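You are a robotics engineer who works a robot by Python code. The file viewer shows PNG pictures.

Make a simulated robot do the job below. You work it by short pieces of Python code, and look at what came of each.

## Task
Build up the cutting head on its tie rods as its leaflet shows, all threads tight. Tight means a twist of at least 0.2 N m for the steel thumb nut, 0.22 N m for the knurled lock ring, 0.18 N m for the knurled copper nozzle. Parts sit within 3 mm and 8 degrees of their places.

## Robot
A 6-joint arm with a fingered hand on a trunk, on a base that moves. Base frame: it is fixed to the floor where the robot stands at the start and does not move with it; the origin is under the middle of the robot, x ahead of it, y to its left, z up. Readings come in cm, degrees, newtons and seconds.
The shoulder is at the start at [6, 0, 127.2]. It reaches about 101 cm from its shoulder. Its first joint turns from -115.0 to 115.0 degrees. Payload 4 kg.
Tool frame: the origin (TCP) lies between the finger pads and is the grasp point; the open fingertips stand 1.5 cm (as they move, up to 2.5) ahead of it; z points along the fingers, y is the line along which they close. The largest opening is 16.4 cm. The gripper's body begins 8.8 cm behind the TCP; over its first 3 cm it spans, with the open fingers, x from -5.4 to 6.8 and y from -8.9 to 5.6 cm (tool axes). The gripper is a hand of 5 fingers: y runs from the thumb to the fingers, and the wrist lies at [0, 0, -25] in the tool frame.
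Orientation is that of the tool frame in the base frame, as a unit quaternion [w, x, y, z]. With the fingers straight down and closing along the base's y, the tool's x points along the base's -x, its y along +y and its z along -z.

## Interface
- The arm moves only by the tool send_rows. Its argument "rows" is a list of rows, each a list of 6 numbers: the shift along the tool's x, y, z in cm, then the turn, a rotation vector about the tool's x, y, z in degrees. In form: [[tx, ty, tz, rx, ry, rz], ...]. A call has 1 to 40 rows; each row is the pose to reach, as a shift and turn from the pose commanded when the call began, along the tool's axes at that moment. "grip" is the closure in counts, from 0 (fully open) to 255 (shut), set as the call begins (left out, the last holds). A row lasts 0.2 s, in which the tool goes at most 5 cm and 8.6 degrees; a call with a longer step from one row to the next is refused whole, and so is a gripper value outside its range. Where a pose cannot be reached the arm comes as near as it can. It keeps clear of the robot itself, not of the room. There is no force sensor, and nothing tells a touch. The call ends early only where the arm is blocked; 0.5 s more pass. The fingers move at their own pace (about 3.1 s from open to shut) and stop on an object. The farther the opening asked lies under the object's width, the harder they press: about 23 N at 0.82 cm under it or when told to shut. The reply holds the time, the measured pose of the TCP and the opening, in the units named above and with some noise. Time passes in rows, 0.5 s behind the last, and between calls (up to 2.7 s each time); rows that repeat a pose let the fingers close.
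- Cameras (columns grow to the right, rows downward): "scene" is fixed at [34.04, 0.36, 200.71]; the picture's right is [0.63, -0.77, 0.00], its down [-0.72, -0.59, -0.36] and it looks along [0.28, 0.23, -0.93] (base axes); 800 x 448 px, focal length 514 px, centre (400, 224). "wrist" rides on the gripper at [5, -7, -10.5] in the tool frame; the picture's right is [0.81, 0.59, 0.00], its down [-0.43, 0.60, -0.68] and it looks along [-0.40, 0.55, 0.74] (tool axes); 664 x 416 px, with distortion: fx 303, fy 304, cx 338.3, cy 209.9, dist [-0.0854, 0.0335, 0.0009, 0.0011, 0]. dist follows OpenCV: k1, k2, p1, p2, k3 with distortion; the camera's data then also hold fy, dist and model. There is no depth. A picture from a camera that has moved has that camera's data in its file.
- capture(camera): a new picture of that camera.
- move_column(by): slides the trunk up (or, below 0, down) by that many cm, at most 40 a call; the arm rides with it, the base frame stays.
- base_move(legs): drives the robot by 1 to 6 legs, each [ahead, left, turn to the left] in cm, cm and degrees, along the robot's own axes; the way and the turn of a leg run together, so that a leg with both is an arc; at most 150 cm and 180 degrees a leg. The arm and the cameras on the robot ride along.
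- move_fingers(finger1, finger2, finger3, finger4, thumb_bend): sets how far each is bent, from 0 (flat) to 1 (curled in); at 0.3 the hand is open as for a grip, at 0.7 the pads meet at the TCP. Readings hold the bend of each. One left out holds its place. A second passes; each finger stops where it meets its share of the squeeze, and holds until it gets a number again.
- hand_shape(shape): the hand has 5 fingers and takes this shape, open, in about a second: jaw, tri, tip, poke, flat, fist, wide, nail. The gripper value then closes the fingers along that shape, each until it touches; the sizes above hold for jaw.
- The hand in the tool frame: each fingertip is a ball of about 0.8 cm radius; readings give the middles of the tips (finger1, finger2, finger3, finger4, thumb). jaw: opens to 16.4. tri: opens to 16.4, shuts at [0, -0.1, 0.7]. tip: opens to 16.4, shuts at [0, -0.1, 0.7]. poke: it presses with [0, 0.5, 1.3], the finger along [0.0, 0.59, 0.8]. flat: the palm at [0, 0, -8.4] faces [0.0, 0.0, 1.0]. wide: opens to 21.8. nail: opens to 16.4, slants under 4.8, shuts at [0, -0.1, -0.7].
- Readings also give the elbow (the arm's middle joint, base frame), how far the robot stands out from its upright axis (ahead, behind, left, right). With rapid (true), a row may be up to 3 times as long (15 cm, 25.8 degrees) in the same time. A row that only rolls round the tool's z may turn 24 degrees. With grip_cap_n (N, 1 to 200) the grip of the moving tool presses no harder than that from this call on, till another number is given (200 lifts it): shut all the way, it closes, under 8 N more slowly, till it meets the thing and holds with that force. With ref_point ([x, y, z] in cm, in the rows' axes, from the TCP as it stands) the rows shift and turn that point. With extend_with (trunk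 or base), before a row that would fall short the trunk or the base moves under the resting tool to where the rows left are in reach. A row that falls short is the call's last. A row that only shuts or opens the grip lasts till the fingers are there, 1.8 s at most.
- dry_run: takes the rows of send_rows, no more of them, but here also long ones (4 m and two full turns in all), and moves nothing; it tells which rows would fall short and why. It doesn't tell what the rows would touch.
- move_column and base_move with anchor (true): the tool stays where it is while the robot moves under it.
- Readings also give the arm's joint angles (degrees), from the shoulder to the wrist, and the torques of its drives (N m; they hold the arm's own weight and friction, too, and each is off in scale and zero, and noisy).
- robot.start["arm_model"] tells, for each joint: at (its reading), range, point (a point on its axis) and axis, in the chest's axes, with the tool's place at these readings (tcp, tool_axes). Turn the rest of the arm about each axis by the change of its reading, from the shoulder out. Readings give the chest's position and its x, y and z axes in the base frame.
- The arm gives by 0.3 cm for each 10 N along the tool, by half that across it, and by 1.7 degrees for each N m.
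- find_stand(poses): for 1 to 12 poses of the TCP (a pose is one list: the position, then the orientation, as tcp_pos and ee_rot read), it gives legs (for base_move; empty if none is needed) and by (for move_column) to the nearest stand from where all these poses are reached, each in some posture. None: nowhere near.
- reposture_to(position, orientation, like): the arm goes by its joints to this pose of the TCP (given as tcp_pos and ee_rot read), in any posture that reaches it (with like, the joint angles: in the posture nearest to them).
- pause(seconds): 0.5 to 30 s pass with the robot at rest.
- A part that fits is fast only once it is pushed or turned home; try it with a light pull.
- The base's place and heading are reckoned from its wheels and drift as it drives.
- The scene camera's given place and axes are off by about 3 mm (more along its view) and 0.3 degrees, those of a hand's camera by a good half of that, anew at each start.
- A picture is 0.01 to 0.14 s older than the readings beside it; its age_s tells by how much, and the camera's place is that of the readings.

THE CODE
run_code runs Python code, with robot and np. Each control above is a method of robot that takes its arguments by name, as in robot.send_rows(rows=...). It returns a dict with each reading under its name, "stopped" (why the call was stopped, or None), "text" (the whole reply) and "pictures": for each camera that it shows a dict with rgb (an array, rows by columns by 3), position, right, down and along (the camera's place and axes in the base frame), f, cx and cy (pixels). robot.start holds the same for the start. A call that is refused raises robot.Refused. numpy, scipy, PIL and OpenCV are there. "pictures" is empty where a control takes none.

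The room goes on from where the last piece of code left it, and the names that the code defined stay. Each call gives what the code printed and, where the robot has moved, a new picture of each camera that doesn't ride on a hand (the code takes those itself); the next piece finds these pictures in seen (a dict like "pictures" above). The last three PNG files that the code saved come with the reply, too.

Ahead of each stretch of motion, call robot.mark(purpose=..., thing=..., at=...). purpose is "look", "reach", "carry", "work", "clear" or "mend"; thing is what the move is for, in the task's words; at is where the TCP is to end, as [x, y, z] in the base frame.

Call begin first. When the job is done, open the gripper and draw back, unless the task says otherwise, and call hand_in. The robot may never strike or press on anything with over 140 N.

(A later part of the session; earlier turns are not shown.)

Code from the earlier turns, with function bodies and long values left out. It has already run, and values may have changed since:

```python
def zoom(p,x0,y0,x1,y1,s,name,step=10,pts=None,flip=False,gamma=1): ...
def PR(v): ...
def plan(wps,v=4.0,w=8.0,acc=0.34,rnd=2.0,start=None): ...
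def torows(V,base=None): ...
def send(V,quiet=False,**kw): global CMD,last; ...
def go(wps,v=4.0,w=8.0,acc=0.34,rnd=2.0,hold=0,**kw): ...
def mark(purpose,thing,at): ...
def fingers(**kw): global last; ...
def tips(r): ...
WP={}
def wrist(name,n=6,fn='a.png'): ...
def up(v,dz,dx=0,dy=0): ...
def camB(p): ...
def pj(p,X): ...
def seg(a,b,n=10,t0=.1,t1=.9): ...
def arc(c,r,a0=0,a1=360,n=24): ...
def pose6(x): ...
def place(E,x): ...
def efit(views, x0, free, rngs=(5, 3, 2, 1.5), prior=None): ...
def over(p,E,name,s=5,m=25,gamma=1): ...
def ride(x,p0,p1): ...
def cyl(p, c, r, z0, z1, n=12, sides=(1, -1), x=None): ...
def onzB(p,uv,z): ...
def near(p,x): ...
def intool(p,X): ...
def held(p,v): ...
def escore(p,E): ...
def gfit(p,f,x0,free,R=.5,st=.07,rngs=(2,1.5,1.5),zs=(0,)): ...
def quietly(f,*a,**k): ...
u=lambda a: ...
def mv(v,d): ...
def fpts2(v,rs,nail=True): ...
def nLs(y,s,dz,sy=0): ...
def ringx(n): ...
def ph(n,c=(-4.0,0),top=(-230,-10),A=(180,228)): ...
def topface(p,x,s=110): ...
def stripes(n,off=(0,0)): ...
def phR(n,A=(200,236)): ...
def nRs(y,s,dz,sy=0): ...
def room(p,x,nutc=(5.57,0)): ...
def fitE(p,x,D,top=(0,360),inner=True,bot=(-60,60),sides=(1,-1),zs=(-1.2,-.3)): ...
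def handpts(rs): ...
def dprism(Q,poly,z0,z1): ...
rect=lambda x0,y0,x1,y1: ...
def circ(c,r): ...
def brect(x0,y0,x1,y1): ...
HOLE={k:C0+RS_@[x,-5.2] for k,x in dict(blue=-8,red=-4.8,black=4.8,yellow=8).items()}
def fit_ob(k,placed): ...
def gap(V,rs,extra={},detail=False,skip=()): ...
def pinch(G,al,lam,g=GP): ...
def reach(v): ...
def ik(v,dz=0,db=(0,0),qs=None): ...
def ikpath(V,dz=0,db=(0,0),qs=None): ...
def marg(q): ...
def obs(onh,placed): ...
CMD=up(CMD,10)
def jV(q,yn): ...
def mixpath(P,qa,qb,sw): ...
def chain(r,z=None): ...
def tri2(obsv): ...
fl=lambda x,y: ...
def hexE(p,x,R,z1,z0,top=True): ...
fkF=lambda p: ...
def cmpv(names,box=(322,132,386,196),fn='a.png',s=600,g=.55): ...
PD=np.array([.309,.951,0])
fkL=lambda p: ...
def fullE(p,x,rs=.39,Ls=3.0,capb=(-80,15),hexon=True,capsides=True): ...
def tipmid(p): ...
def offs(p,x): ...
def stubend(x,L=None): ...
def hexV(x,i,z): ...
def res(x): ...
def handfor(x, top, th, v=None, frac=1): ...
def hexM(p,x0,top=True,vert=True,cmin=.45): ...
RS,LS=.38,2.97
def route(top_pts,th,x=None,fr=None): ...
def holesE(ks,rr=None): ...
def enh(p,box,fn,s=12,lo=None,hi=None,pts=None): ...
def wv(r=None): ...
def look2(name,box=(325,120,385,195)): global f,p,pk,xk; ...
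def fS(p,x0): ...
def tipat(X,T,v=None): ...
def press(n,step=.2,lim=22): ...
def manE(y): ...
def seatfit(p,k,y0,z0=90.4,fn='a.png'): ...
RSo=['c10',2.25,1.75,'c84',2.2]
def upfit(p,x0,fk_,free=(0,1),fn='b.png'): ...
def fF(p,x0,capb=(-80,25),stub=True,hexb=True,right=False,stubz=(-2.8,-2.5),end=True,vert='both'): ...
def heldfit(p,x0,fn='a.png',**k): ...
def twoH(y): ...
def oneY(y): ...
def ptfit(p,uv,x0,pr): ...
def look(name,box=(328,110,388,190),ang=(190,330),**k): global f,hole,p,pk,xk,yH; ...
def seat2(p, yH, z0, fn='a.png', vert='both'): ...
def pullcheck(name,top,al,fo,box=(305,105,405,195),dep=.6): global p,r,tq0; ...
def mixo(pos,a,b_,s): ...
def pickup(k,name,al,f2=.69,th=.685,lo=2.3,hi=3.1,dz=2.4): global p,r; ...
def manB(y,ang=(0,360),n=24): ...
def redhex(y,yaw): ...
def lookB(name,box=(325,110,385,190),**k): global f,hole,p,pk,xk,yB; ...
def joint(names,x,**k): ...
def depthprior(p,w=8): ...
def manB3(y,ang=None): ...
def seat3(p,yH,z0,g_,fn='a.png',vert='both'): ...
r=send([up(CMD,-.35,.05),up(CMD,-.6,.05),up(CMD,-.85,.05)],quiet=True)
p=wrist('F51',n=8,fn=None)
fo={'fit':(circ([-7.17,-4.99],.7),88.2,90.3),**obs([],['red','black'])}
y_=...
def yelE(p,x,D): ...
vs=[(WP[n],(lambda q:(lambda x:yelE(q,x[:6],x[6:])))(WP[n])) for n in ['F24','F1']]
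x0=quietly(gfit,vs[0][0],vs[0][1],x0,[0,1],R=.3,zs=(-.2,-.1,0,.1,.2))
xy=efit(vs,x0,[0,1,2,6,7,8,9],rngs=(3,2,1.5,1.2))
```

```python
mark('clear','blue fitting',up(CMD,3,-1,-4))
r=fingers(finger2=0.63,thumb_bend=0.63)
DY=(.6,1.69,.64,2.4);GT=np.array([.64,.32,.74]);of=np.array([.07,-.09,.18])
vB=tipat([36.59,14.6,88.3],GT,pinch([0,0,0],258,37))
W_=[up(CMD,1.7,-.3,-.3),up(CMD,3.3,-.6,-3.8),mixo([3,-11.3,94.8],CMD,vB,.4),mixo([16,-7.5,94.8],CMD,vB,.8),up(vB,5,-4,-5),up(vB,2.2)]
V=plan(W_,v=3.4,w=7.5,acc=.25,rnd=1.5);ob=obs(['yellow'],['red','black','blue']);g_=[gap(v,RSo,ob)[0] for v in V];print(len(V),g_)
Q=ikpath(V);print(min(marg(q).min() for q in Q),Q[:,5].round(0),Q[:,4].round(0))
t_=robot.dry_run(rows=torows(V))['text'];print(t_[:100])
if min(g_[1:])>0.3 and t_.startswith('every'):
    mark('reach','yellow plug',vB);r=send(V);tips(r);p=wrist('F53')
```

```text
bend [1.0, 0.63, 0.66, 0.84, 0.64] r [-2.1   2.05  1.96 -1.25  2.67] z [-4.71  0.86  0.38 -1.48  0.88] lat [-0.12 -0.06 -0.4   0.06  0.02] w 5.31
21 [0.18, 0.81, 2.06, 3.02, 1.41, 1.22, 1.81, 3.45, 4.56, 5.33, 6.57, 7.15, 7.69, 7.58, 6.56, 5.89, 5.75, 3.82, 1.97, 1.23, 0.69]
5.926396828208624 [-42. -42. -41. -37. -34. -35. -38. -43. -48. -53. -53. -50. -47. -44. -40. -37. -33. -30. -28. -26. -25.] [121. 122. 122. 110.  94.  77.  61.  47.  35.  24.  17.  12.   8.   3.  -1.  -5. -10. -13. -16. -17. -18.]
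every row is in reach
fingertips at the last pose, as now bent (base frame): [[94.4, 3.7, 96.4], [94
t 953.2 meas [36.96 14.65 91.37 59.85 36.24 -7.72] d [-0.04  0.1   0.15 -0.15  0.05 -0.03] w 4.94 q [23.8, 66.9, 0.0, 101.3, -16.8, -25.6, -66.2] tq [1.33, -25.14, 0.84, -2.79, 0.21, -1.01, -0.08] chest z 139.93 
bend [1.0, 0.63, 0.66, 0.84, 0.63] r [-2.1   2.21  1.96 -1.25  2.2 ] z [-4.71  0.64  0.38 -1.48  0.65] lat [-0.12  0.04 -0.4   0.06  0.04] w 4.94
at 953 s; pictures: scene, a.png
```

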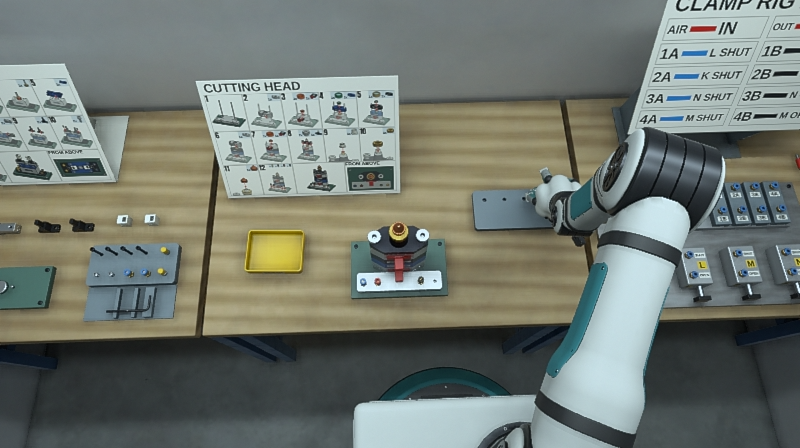

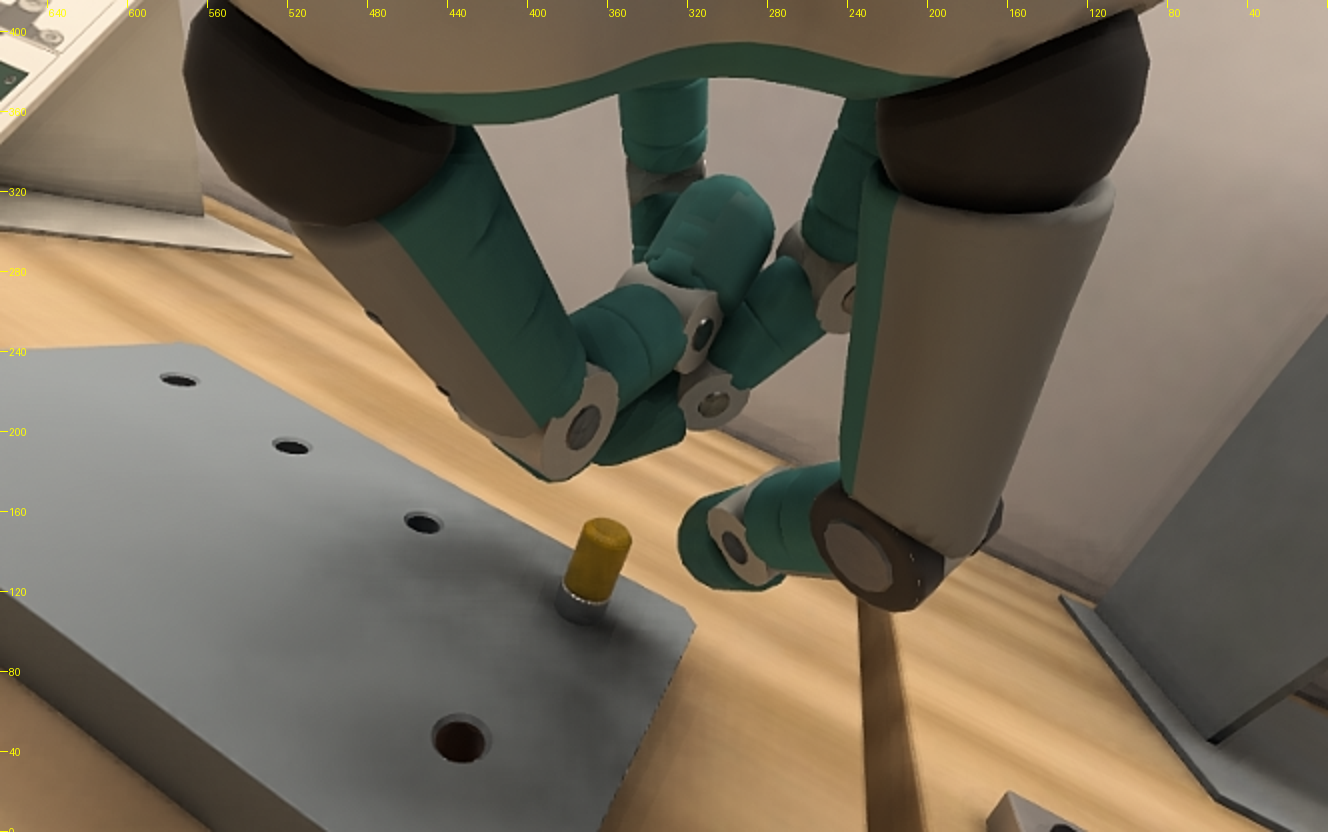

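```python
p=WP['F53'];fY=lambda q:(lambda x:yelE(q,x[:6],DY))
xk=quietly(gfit,p,fY(p),np.r_[36.59,14.6,88.96,0,0,0],[0,1],R=.3)
hs=[onzB(p,fl(*uv),86.56) for uv in [(423.5,522),(292.5,446),(180,379)]];print(np.round(hs,2))
def holdE(y): return np.concatenate([arc(np.r_[y[:2]-4.8*i*u(y[3]),y[2]],y[4],0,360,18) for i in (1,2,3)])
yh=quietly(gfit,p,holdE,np.r_[xk[:2],86.56,-.5,.56],range(5),R=.2,zs=(-.1,0,.1),rngs=(1.5,1.2,1))
xk=efit([(p,fY(p))],np.r_[xk[:2],yh[2]+2.4,0,0,0],[0,1],rngs=(2,1.5,1.2));over(p,np.r_[holdE(yh),fY(p)(xk)],'a.png',s=6,m=12,gamma=.7)
sh=xk[:3]-[0,0,.66]-held(p,GT)[:3];print(sh.round(2),(vB-CMD).round(2))
```

```text
fit [36.48 14.67 88.96  0.    0.    0.  ] med 0.15 in 1.0 sd [0.   0.01]
[[31.66 14.69 86.56]
 [26.88 14.73 86.56]
 [22.03 14.8  86.56]]
fit [36.48 14.65 86.57 -0.47  0.51] med 0.07 in 0.98 sd [0.02 0.03 0.02 0.09 0.  ]
fit [36.49 14.64 88.97  0.    0.    0.  ] med 0.13 in 1.0 sd [0.   0.01]
[ 0.08 -0.05 -2.23] [ 0.   0.  -2.2  0.   0.   0. ]
at 953 s; pictures: a.png
```

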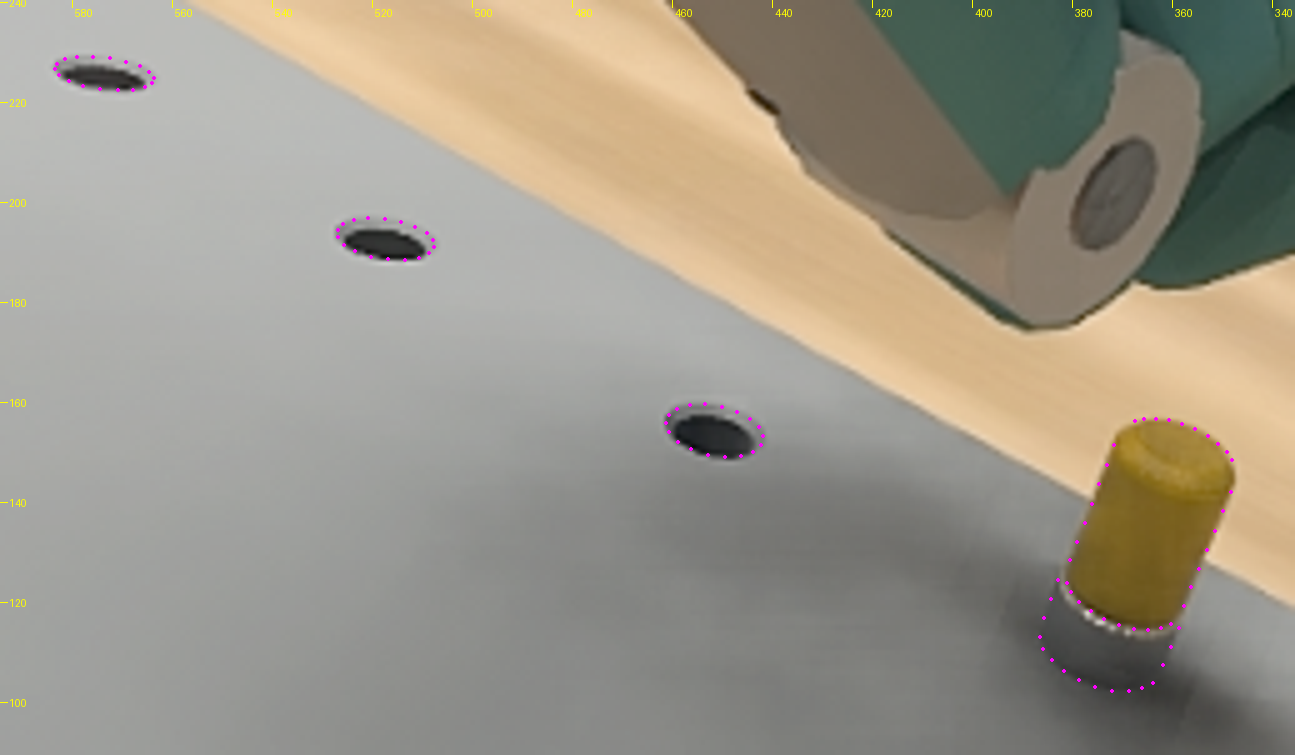

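```python
vB=CMD+np.r_[sh,0,0,0];dp=PR(CMD)[1]@PD
r=go([up(mv(vB,.2*dp),1.2),up(mv(vB,.1*dp),.4),vB],v=.8,rnd=.4);tips(r);tq0=np.array(r['joint torques'])
p=wrist('F54',n=8,fn=None)
yh=quietly(gfit,p,holdE,yh,[0,1,2],R=.2,zs=(-.1,0,.1),rngs=(1.5,1.2,1))
fYL=lambda q:(lambda x:yelE(q,x[:6],DY)[10:])
xk=quietly(gfit,p,fYL(p),np.r_[yh[:2],yh[2]+2.4,0,0,0],[0,1],R=.2);over(p,fY(p)(xk),'b.png',s=8,m=40,gamma=.65);print(intool(p,xk[:3]-[0,0,.66]).round(2));xpre=xk.copy();ppre=p
```

```text
t 954.4 meas [37.14 14.57 89.06 59.85 36.24 -7.72] d [ 0.06  0.07  0.07 -0.15  0.05 -0.03] w 4.94 q [24.0, 70.4, 0.0, 98.6, -16.7, -26.4, -66.7] tq [1.49, -25.41, 0.74, -2.93, 0.1, -1.03, -0.05] chest z 139.93 
bend [1.0, 0.63, 0.66, 0.84, 0.63] r [-2.1   2.21  1.96 -1.25  2.2 ] z [-4.71  0.64  0.38 -1.48  0.65] lat [-0.12  0.04 -0.4   0.06  0.04] w 4.94
fit [36.56 14.54 86.51 -0.47  0.51] med 0.09 in 1.0 sd [0.02 0.02 0.01]
fit [36.59 14.54 88.91  0.    0.    0.  ] med 0.09 in 1.0 sd [0.   0.01]
[0.66 0.45 0.74]
at 954 s; pictures: scene, b.png
```

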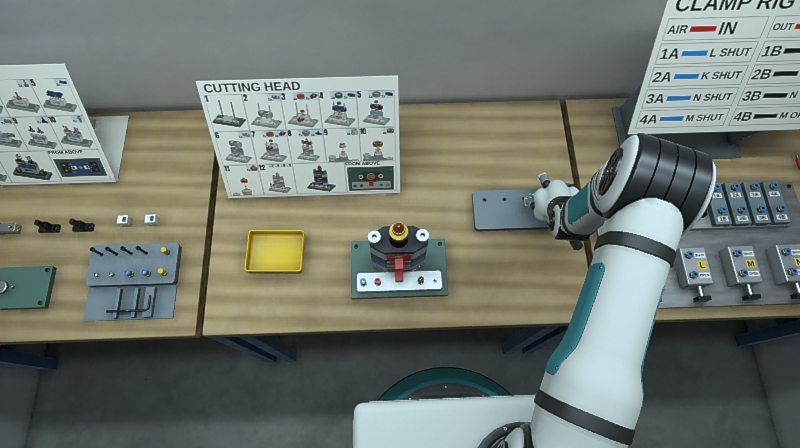

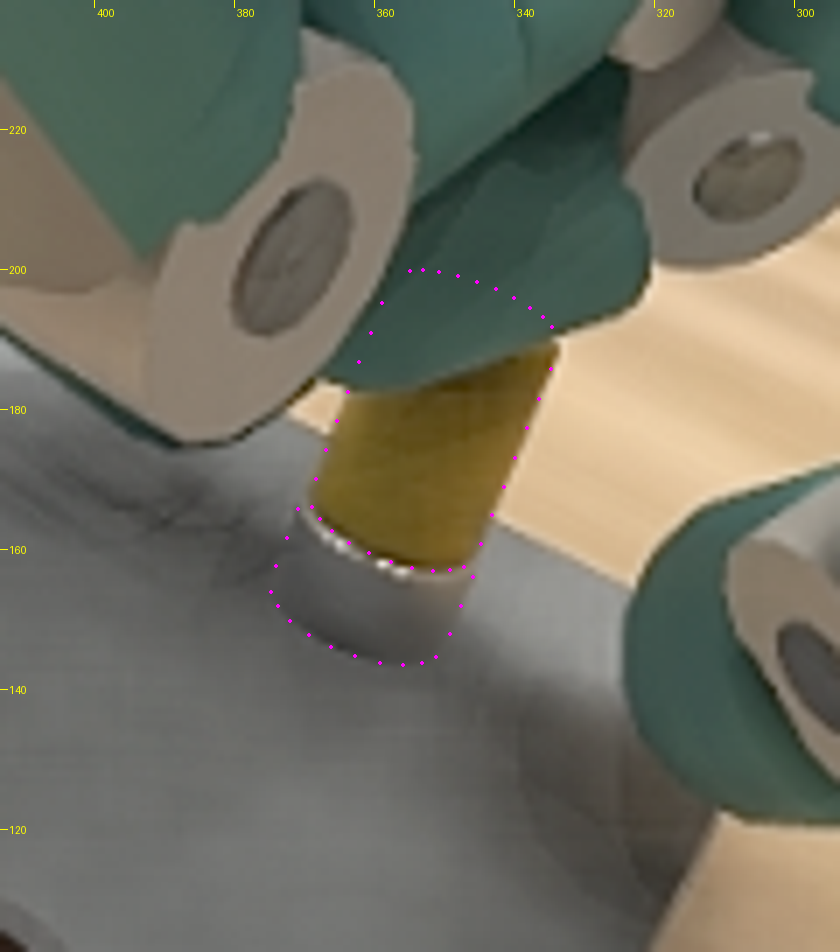

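```python
pickup('yellow','F55',328,f2=.693,th=.688,lo=2.2,hi=3.0)
p=WP['F55b'];cmpv(['F55b'],box=(325,105,395,195),s=840,g=.65)
```

```text
bend [1.0, 0.66, 0.66, 0.84, 0.7] r [-2.1   1.58  1.96 -1.25  1.2 ] z [-4.71  0.66  0.38 -1.48  0.66] lat [-0.12  0.1  -0.4   0.06 -0.01] w 4.55
tip distance 2.62
t 957.9 meas [37.   14.54 91.5  59.85 36.24 -7.72] d [-0.09  0.04  0.11 -0.15  0.05 -0.03] w 4.11 q [23.9, 66.6, 0.0, 101.4, -17.0, -25.6, -66.2] tq [1.42, -24.8, 0.82, -2.76, -0.01, -0.88, 0.01] chest z 139.93 
bend [1.0, 0.66, 0.66, 0.84, 0.7] r [-2.1   1.41  1.96 -1.25  0.72] z [-4.71  0.89  0.38 -1.48  0.45] lat [-0.12 -0.23 -0.4   0.06 -0.08] w 4.11
at 958 s; pictures: scene, b.png, a.png
```

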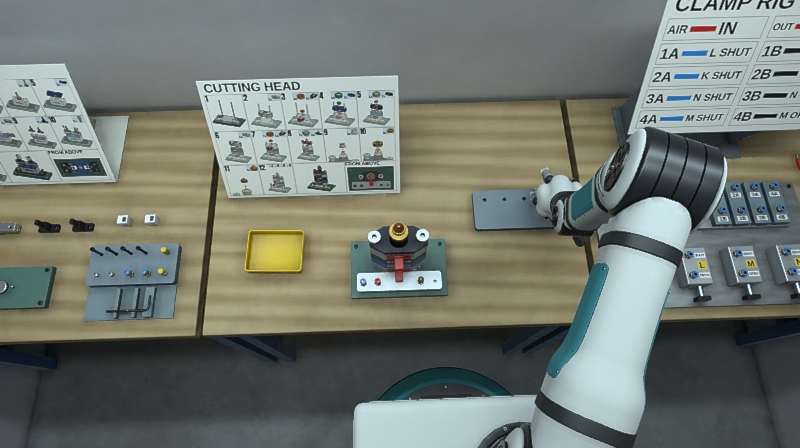

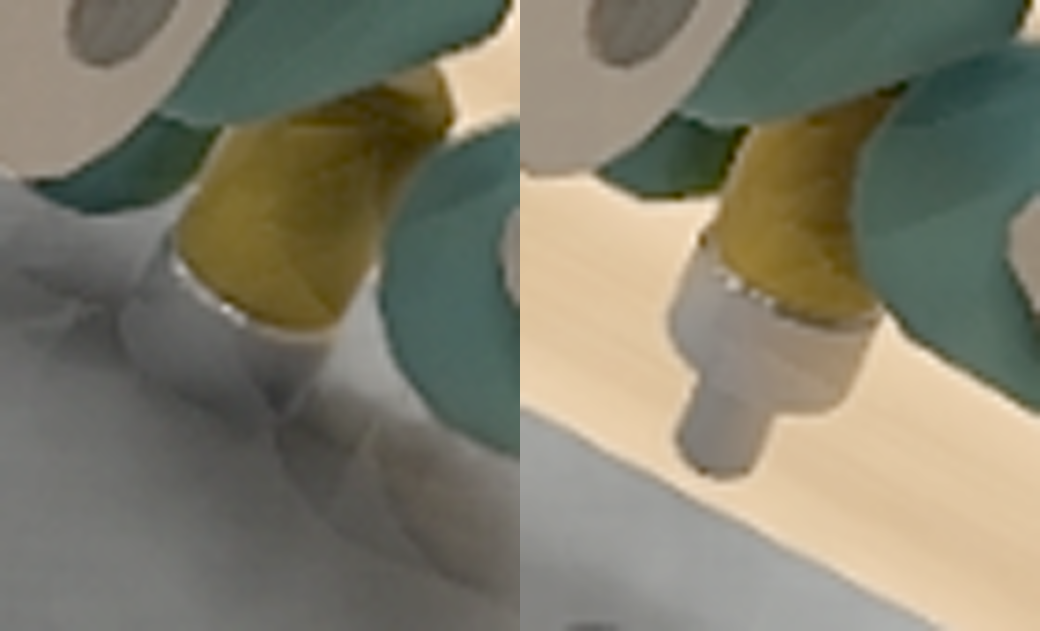

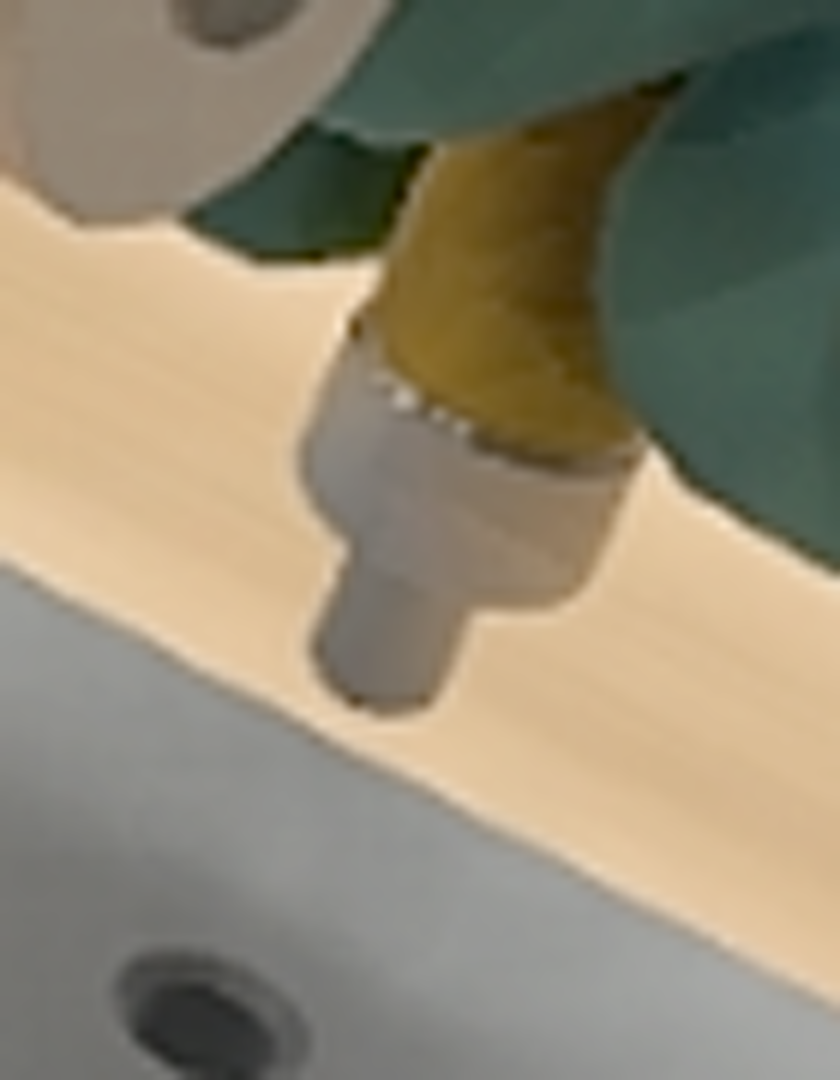

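```python
BIAS=-.08
def fYp(p,x0=None,pin=True,end=True,pz=(-3.05,-2.85)):
    def f(x):
        rp,Lp=x[6:8] if len(x)>6 else (RP,LS);a=near(p,x)
        E=[place(np.r_[arc([0,0,-1.69],.6,a-70,a+60,12),arc([0,0,-2.4],.63,a-80,a-35,5),arc([0,0,-2.4],.63,a+35,a+80,5)],x),cyl(p,(0,0),.6,-1.55,-.75,7,(-1,),x=x),cyl(p,(0,0),.64,-2.3,-1.85,4,x=x)]
        if pin: E.append(cyl(p,(0,0),rp,*pz,4,x=x))
        if pin and end: E.append(place(arc([0,0,-Lp],rp-.04,a-70,a+70,10),x))
        return np.concatenate(E)
    return f
p=WP['F55b'];x=ride(xpre,ppre,p);x=np.r_[x,.27,3.25];f=fYp(p)
x=quietly(gfit,p,f,x,[0,1,2],R=.3,st=.05,zs=(-.2,-.1,0,.1,.2))
M=tipmid(p);C_=camB(p)[0];ray=(x[:3]-C_)/np.linalg.norm(x[:3]-C_);x[:3]-=ray*depthprior(p,1)(x)[0]/np.linalg.norm(ray[:2])
x=efit([(p,f)],x,[0,1,2,4,5,6,7],rngs=(2.5,2,1.5,1.2),prior=depthprior(p,30));print(offs(p,x),intool(p,x[:3]-pose6(x)[1][:,2]*.66).round(2));over(p,f(x),'a.png',s=14,m=14,gamma=.65)
x2=efit([(p,f)],x,[0,1,2,4,5,6,7],rngs=(1.5,1.2));print(offs(p,x2))
```

```text
fit [36.62 14.88 91.26 -0.03  0.01 -0.02  0.27  3.25] med 0.22 in 0.89 sd [0.02 0.08 0.04]
fit [36.74 14.64 91.36 -0.03  1.55  2.12  0.28  3.24] med 0.08 in 0.96 sd [0.01 0.02 0.01 1.02 0.35 0.01 0.02]
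[-0.1   0.06 -0.6 ] [0.47 0.25 0.7 ]
fit [36.76 14.51 91.42 -0.03  2.36  2.23  0.28  3.25] med 0.09 in 1.0 sd [0.03 0.13 0.06 1.41 0.43 0.01 0.03]
[-0.12  0.17 -0.67]
at 958 s; pictures: a.png
```

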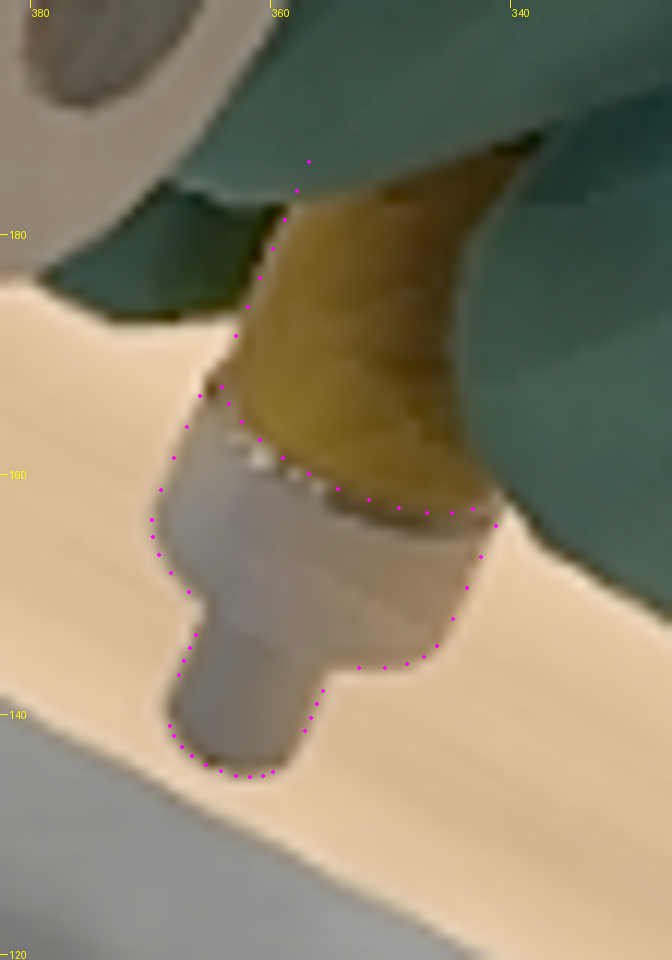

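```python
RP,LS=.28,3.25;BIAS=-.05;xk=x[:6].copy();pk=p
ob=obs([],['red','black','blue']);RSg=['c10',1.41,1.96,'c84',.72];RSo=['c10',2.2,1.96,'c84',2.2]
for th in range(40,101,6): print(th,[gap(handfor(xk,[*HOLE['yellow'],z],th),rs,ob,detail=1.2) for z,rs in ((90.8,RSo),(92.2,RSg))])
```

```text
40 [{'man': (0.66, 1), 'blackP': (0.31, 1)}, {'blackP': (1.0, 1)}]
46 [{'man': (0.66, 1), 'blackP': (0.37, 2)}, {'blackP': (1.06, 1)}]
52 [{'man': (0.66, 1), 'blackP': (0.27, 2)}, {'blackP': (1.13, 1)}]
58 [{'man': (0.66, 1), 'blackP': (0.19, 2)}, {}]
64 [{'man': (0.66, 1), 'blackP': (0.13, 2)}, {}]
70 [{'man': (0.66, 1), 'blackP': (0.09, 2)}, {}]
76 [{'man': (0.66, 1), 'blackP': (0.08, 2)}, {}]
82 [{'man': (0.66, 1), 'blackP': (0.11, 2)}, {}]
88 [{'man': (0.66, 1), 'blackP': (0.16, 2)}, {}]
94 [{'man': (0.66, 1), 'blackP': (0.23, 2)}, {}]
100 [{'man': (0.66, 1), 'blackP': (0.31, 2)}, {}]
at 958 s; pictures: none, as the robot has not moved
```

```python
hY=np.array([8.68,-5.36])
W_=route([[32,9,93.5],[20,-2.5,94],[12,-7,93.5],[hY[0]+.5,hY[1]-.5,92.5]],48,fr=[.1,.6,.95,1])
V=plan(W_,v=2.7,w=7,acc=.25,rnd=2.0);g_=[gap(v,RSg,ob)[0] for v in V];print(len(V),g_)
Q=ikpath(V);print(min(marg(q).min() for q in Q),Q[:,5].round(0),Q[:,4].round(0))
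t_=robot.dry_run(rows=torows(V))['text'];print(t_[:100])
if min(g_)>.6 and t_.startswith('every'):
    r=send(V);tips(r);p=wrist('F56',n=10)
```

```text
17 [3.41, 3.77, 4.31, 5.0, 5.38, 5.53, 6.12, 7.04, 7.19, 7.27, 7.28, 6.77, 5.1, 3.81, 3.12, 2.35, 1.75]
10.022986398346603 [-26. -27. -29. -31. -34. -36. -38. -40. -43. -45. -47. -48. -50. -51. -51. -51. -51.] [-17. -17. -16. -15. -16. -18. -20. -22. -23. -25. -26. -27. -29. -30. -29. -28. -28.]
every row is in reach
fingertips at the last pose, as now bent (base frame): [[61.6, 10.5, 97.7], [6
t 961.7 meas [  9.39  -5.72  92.72 108.69  30.41  19.44] d [-0.13 -0.02  0.18 -0.11  0.13 -0.01] w 4.09 q [5.3, 62.9, 0.0, 135.4, -27.7, -51.6, -90.4] tq [1.83, -19.06, 0.79, 1.36, -0.21, -0.84, 0.01] chest z 139.86 
bend [1.0, 0.66, 0.66, 0.84, 0.7] r [-2.1   1.45  1.96 -1.25  0.83] z [-4.71  0.77  0.38 -1.48  0.33] lat [-0.12 -0.3  -0.4   0.06 -0.05] w 4.09
at 962 s; pictures: scene, a.png
```

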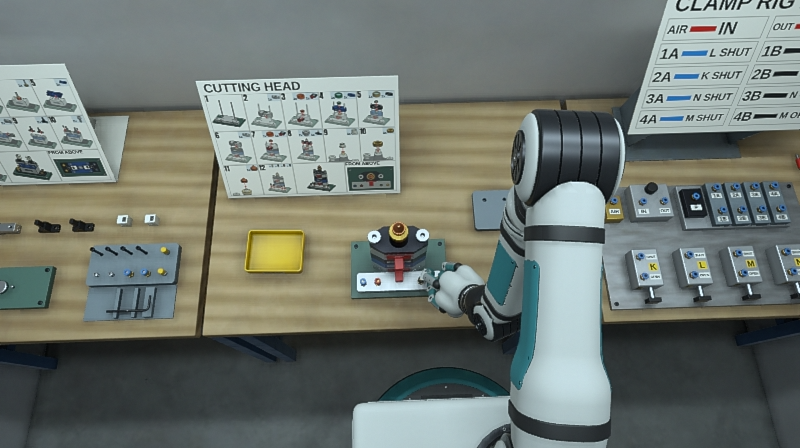

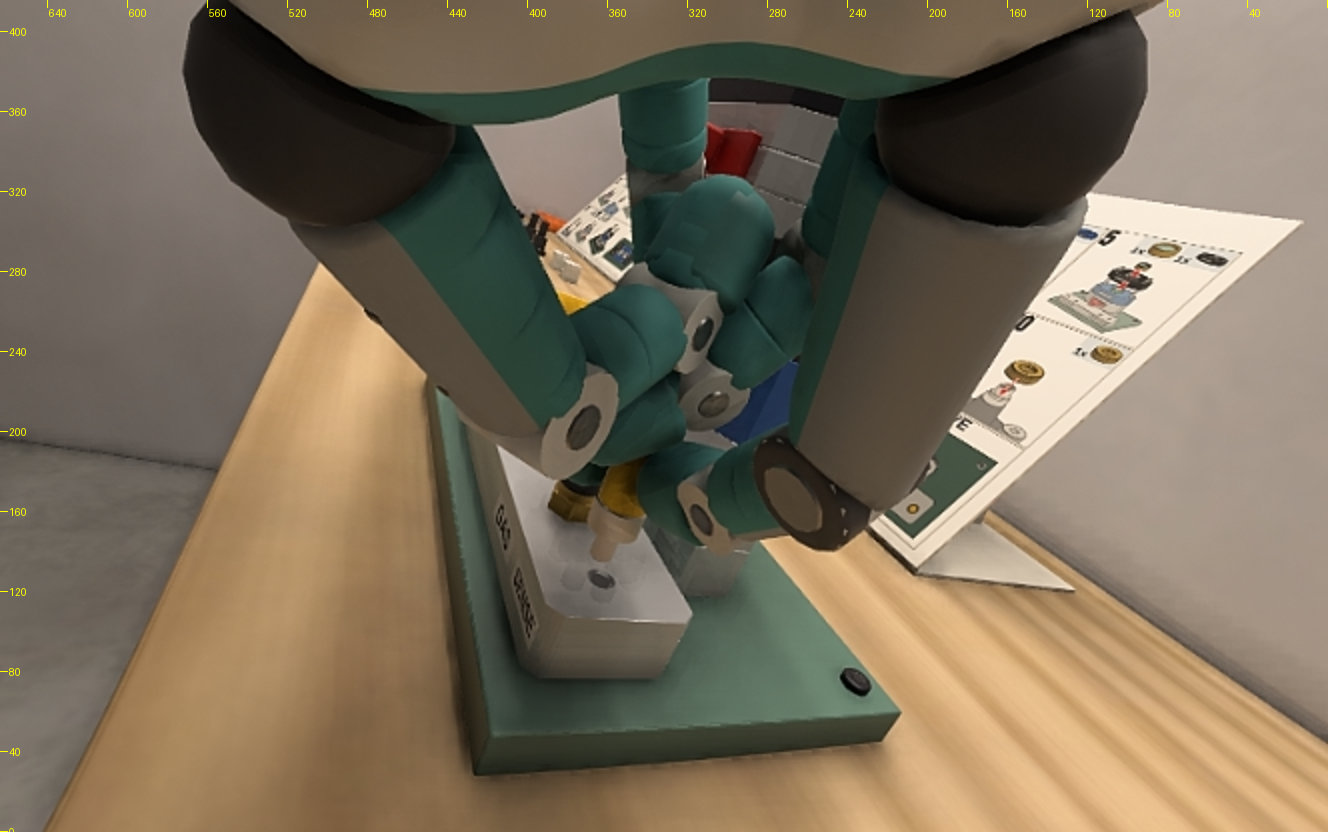

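```python
def manY(y,ang=(0,360),back=True):
    a=np.r_[u(y[3]),0];nn=np.r_[u(y[3]+90),0];o=y[:3]
    E=[seg(o-3.0*a+y[4]*nn,o+1.0*a+y[4]*nn,14,0,1),seg(o+y[5]*a-1.2*nn,o+y[5]*a+1.2*nn,12,0,1)]
    if back: E.append(seg(o-1.0*a+y[6]*nn,o+1.0*a+y[6]*nn,10,0,1))
    if ang: E.append(arc(o,.38,*ang,20))
    return np.concatenate(E)
q=WP['F29'];yq=efit([(q,twoH)],[5.41,-5.28,88.33,-.49,.47,.38],range(6),rngs=(1.2,1))
y=np.r_[yq[:3]+np.r_[3.2*u(yq[3]),0],yq[3],-1.86,1.55,1.86];y[6]=max(np.arange(1.4,2.4,.03),key=lambda e:escore(q,manY(np.r_[y[:6],e])[26:36]));y=efit([(q,manY)],y,[3,4,5,6],rngs=(2,1.5,1.2));over(q,manY(y),'b.png',s=6,m=12,gamma=.7)
p=WP['F56'];yY=quietly(gfit,p,manY,np.r_[onzB(p,fl(601.5,578),88.33),y[3:]],[0,1,2,3],R=.2,st=.05,zs=(-.1,0,.1),rngs=(1.5,1.2,1));hole=yY[:3].copy()
xk=ride(xk,pk,p);pk=p;f=fYp(p);xk=quietly(gfit,p,f,xk,[0,1,2],R=.1,st=.05,zs=(-.1,0,.1,.2));xk=efit([(p,f)],xk,[0,1,2,4,5],rngs=(2,1.5,1.2),prior=depthprior(p,30));print(offs(p,xk),stubend(xk).round(2))
over(p,np.r_[manY(yY),f(xk)],'a.png',s=10,m=12,gamma=.7)
```

```text
fit [ 5.41 -5.28 88.33 -0.49  0.47  0.38] med 0.08 in 1.0 sd [0.03 0.01 0.02 0.13 0.   0.  ]
fit [ 8.61 -5.3  88.33 -0.68 -1.78  1.53  2.37] med 0.06 in 1.0 sd [0.15 0.   0.01 0.01]
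fit [ 8.75 -5.41 88.43 -0.5  -1.78  1.53  2.37] med 0.07 in 1.0 sd [0.02 0.02 0.02 0.2 ]
fit [ 9.21 -6.   92.7  48.01  0.02  0.09] med 0.22 in 0.78 sd [0.07 0.04 0.05]
fit [ 9.09 -6.03 92.59 48.01  2.57  0.73] med 0.19 in 0.96 sd [0.01 0.01 0.01 0.3  0.4 ]
[-0.06  0.   -0.45] [ 9.05 -5.88 89.34]
at 962 s; pictures: b.png, a.png
```

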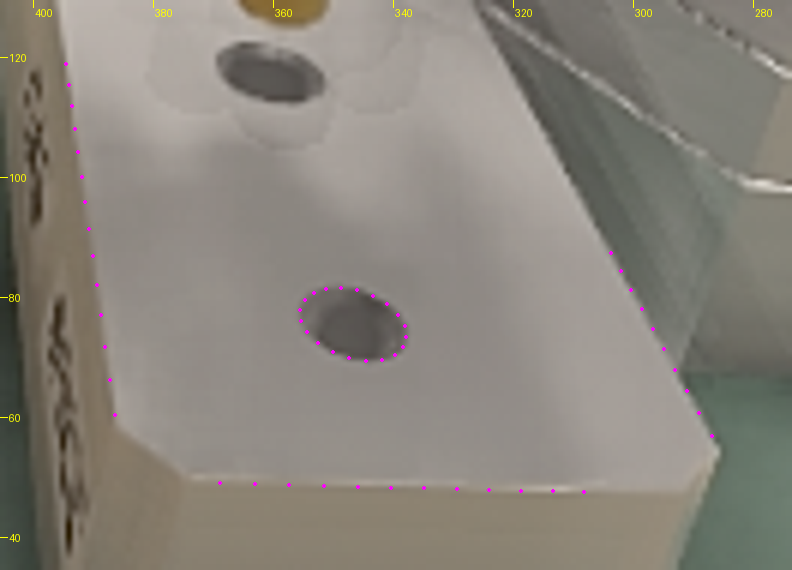

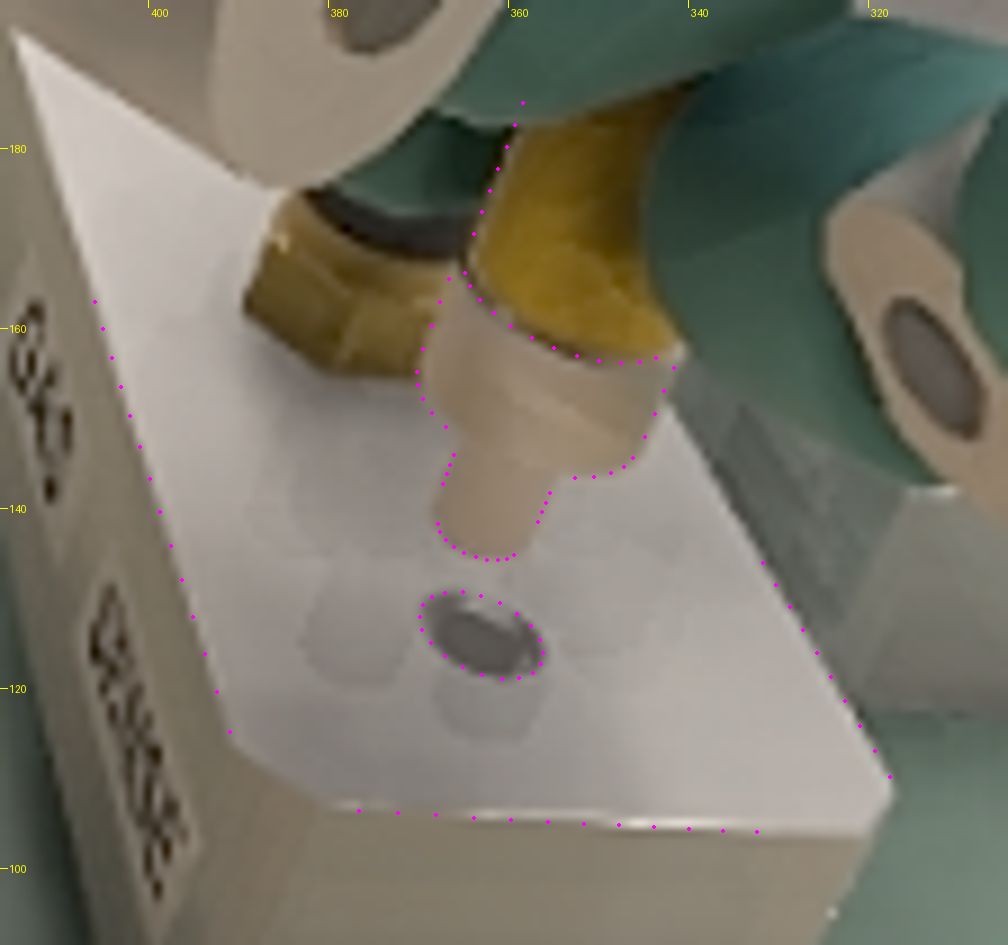

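```python
v1=handfor(xk,hole+[0,0,LS+.22],0);print((v1-CMD).round(2),gap(v1,RSg,ob,detail=1.2))
r=go([v1+np.r_[(CMD-v1)[:2]*.15,.35,0,0,0],v1],v=.7,rnd=.4);tq0=np.array(r['joint torques']);tips(r)
def lookY(name,box=(335,115,390,185),ang=(250,430),**k):
    global p,pk,xk,f,yY,hole
    p=wrist(name,n=12,fn=None);xk=ride(xk,pk,p);pk=p;f=fYp(p,**k)
    ax=pose6(xk)[1][:,2];xk[:3]+=ax*max(np.arange(-.15,.45,.04),key=lambda d:escore(p,f(xk+np.r_[ax*d,0,0,0])))
    xk=efit([(p,f)],xk,[0,1,2,4,5],rngs=(2.5,1.5,1.2),prior=depthprior(p,30))
    yY=quietly(gfit,p,lambda y:manY(y,ang),yY,[0,1,2],R=.25,st=.05,zs=(-.1,0,.1),rngs=(1.5,1.2,1));hole=yY[:3].copy()
    print('offs',offs(p,xk),'pin end - hole',(stubend(xk)-hole).round(2))
    zoom(p,*box,13,'a.png',step=10,flip=True,gamma=.8,pts=pj(p,np.r_[f(xk),manY(yY)][:,:3]))
lookY('F57')
```

```text
[-0.33  0.62 -0.7  -0.25 -2.51 -0.81] {'blackP': (1.03, 1)}
t 962.7 meas [  9.08  -5.11  91.96 108.54  28.18  18.5 ] d [-0.1  -0.03  0.11 -0.01  0.41 -0.14] w 4.11 q [3.7, 62.5, 0.0, 133.6, -27.2, -47.4, -88.4] tq [1.58, -19.08, 0.74, 0.83, 0.03, -0.97, -0.07] chest z 139.86 
bend [1.0, 0.66, 0.66, 0.84, 0.7] r [-2.1   1.45  1.96 -1.25  0.77] z [-4.71  0.77  0.38 -1.48  0.44] lat [-0.12 -0.3  -0.4   0.06 -0.01] w 4.11
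fit [ 8.66 -5.23 91.84 47.95 -0.65 -1.07] med 0.2 in 0.93 sd [0.01 0.01 0.01 0.4  0.45]
fit [ 8.61 -5.34 88.36 -0.5  -1.78  1.53  2.37] med 0.11 in 1.0 sd [0.02 0.01 0.02]
offs [-0.07 -0.02 -0.48] pin end - hole [0.11 0.08 0.23]
at 963 s; pictures: scene, a.png
```

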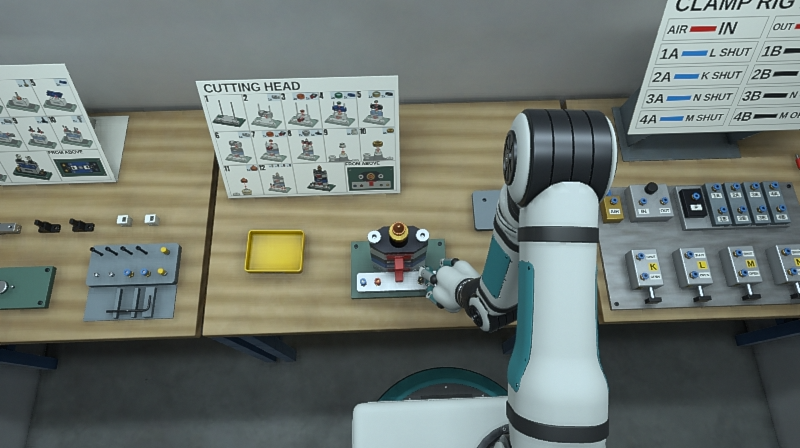

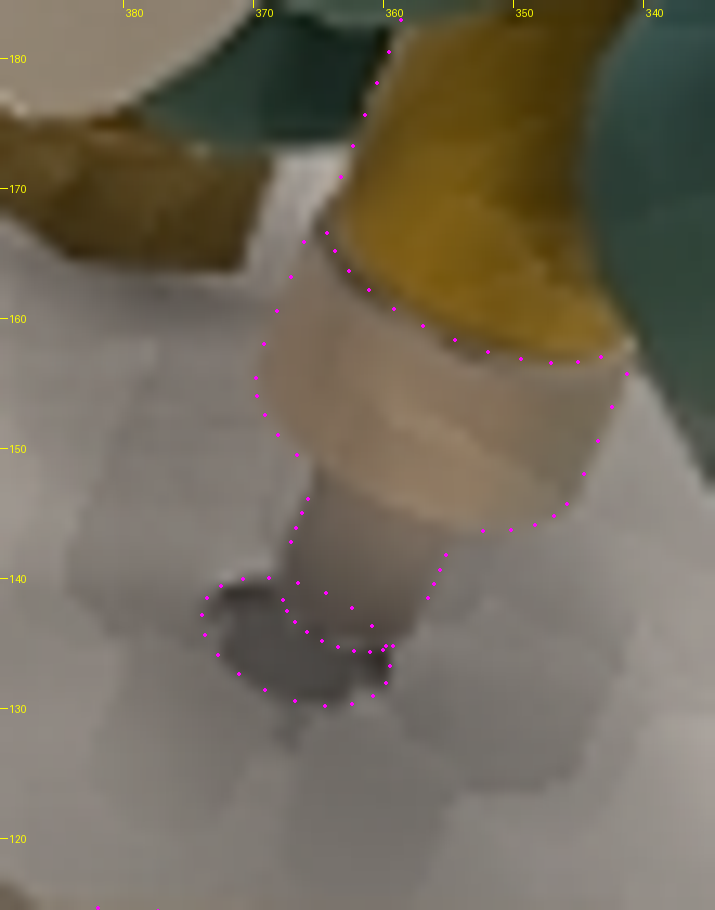

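```python
mark('work','yellow plug',up(CMD,-1.0,-.1,-.1))
v1=up(CMD,-.08,-.09,-.14);r=send([v1,up(v1,-.14)]);tips(r);print('F bench',wv())
lookY('F58')
```

```text
t 963.6 meas [  9.03  -5.18  91.67 108.54  28.18  18.5 ] d [-0.06  0.04  0.04 -0.01  0.41 -0.14] w 4.12 q [3.4, 63.0, 0.0, 133.4, -26.8, -47.6, -88.5] tq [1.34, -18.77, 0.75, 0.89, -0.19, -0.8, -0.06] chest z 139.86 
bend [1.0, 0.66, 0.66, 0.84, 0.7] r [-2.1   1.45  1.96 -1.25  0.77] z [-4.71  0.77  0.38 -1.48  0.44] lat [-0.12 -0.3  -0.4   0.06 -0.01] w 4.12
F bench [-1.2 -0.2 -1.4]
fit [ 8.55 -5.35 91.54 47.93  0.35  0.77] med 0.17 in 0.95 sd [0.01 0.01 0.01 0.32 0.4 ]
fit [ 8.62 -5.35 88.31 -0.5  -1.78  1.53  2.37] med 0.11 in 0.91 sd [0.02 0.01 0.02]
offs [-0.06 -0.01 -0.45] pin end - hole [-0.11  0.02 -0.02]
at 964 s; pictures: scene, a.png
```

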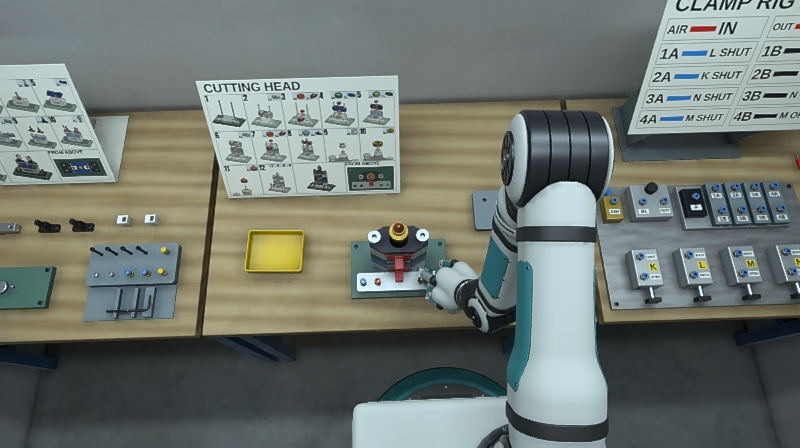

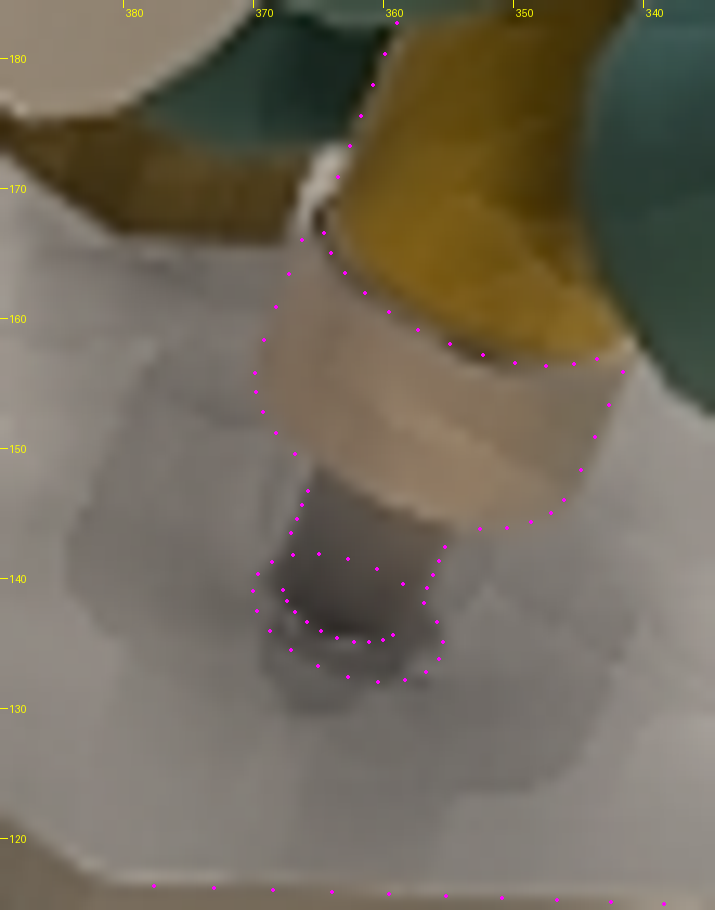

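```python
v1=up(CMD,-.08,.09,-.02);r=send([v1,up(v1,-.17)]);tips(r);print('F bench',wv())
lookY('F59',end=False,pz=(-2.9,-2.8))
```

```text
t 964.2 meas [  8.98  -5.34  91.59 108.54  28.16  18.39] d [-0.2  -0.1   0.21 -0.01  0.39 -0.25] w 4.09 q [3.7, 63.4, 0.0, 133.2, -26.9, -47.9, -88.7] tq [1.03, -18.38, 0.89, 1.29, 0.05, -0.63, -0.06] chest z 139.87 
bend [1.0, 0.66, 0.66, 0.84, 0.7] r [-2.1   1.45  1.96 -1.25  0.8 ] z [-4.71  0.77  0.38 -1.48  0.29] lat [-0.12 -0.3  -0.4   0.06 -0.01] w 4.09
F bench [-0.5 -0.4 -2.2]
fit [ 8.81 -5.58 91.51 48.03  3.43  2.56] med 0.22 in 0.96 sd [0.01 0.02 0.02 0.75 1.07]
fit [ 8.71 -5.42 88.38 -0.5  -1.78  1.53  2.37] med 0.1 in 0.96 sd [0.02 0.01 0.02]
offs [-0.06  0.   -0.51] pin end - hole [-0.05  0.03 -0.11]
at 964 s; pictures: scene, a.png
```

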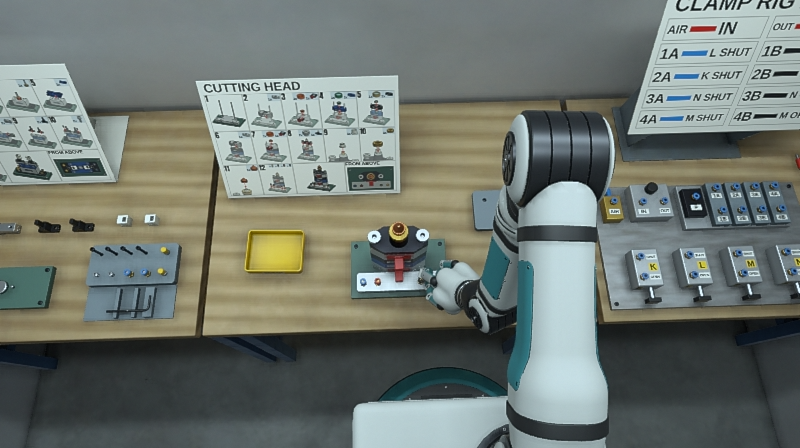

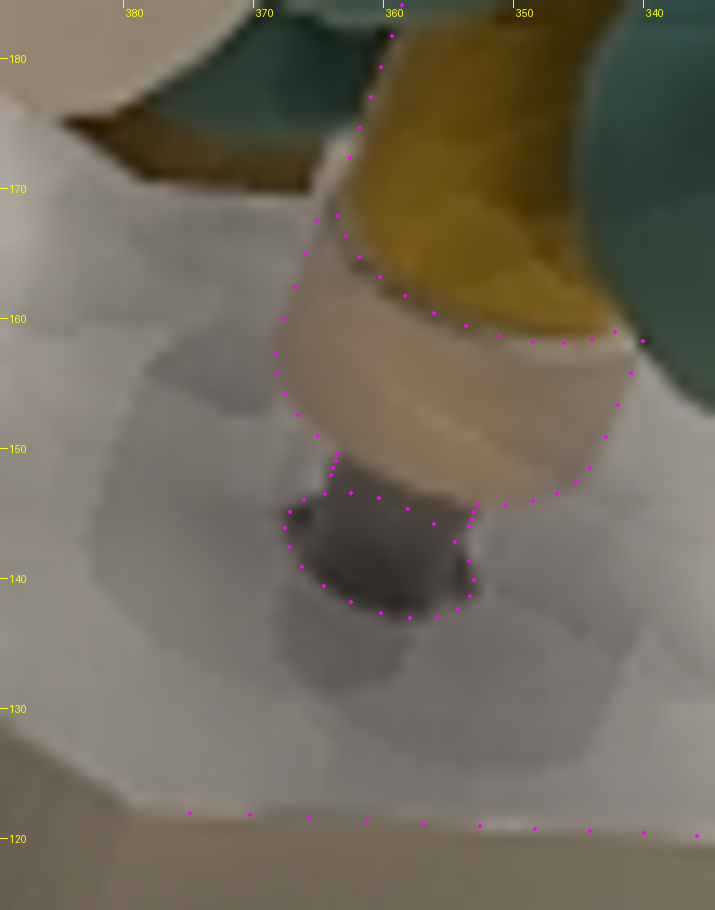

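```python
v1=up(CMD,-.1,-.06,.1);r=send([v1,up(v1,-.2),up(v1,-.4)]);tips(r);print('F bench',wv())
lookY('F60',pin=False,ang=(290,390))
```

```text
t 965.2 meas [  8.95  -5.18  90.99 108.48  27.93  18.41] d [-0.17 -0.04  0.11 -0.07  0.16 -0.23] w 4.1 q [3.5, 64.4, 0.0, 132.3, -26.8, -47.9, -88.7] tq [1.57, -19.22, 0.74, 0.71, -0.08, -0.88, -0.04] chest z 139.86 
bend [1.0, 0.66, 0.66, 0.84, 0.7] r [-2.1   1.45  1.96 -1.25  0.8 ] z [-4.71  0.77  0.38 -1.48  0.29] lat [-0.12 -0.3  -0.4   0.06 -0.01] w 4.1
F bench [-0.7  0.  -0.8]
fit [ 8.68 -5.29 90.91 47.92 -0.93 -0.19] med 0.09 in 0.97 sd [0.01 0.02 0.01 0.62 0.74]
fit [ 8.62 -5.3  88.28 -0.5  -1.78  1.53  2.37] med 0.16 in 0.96 sd [0.03 0.02 0.02]
offs [-0.07 -0.03 -0.54] pin end - hole [ 0.08 -0.04 -0.62]
at 965 s; pictures: scene, a.png
```

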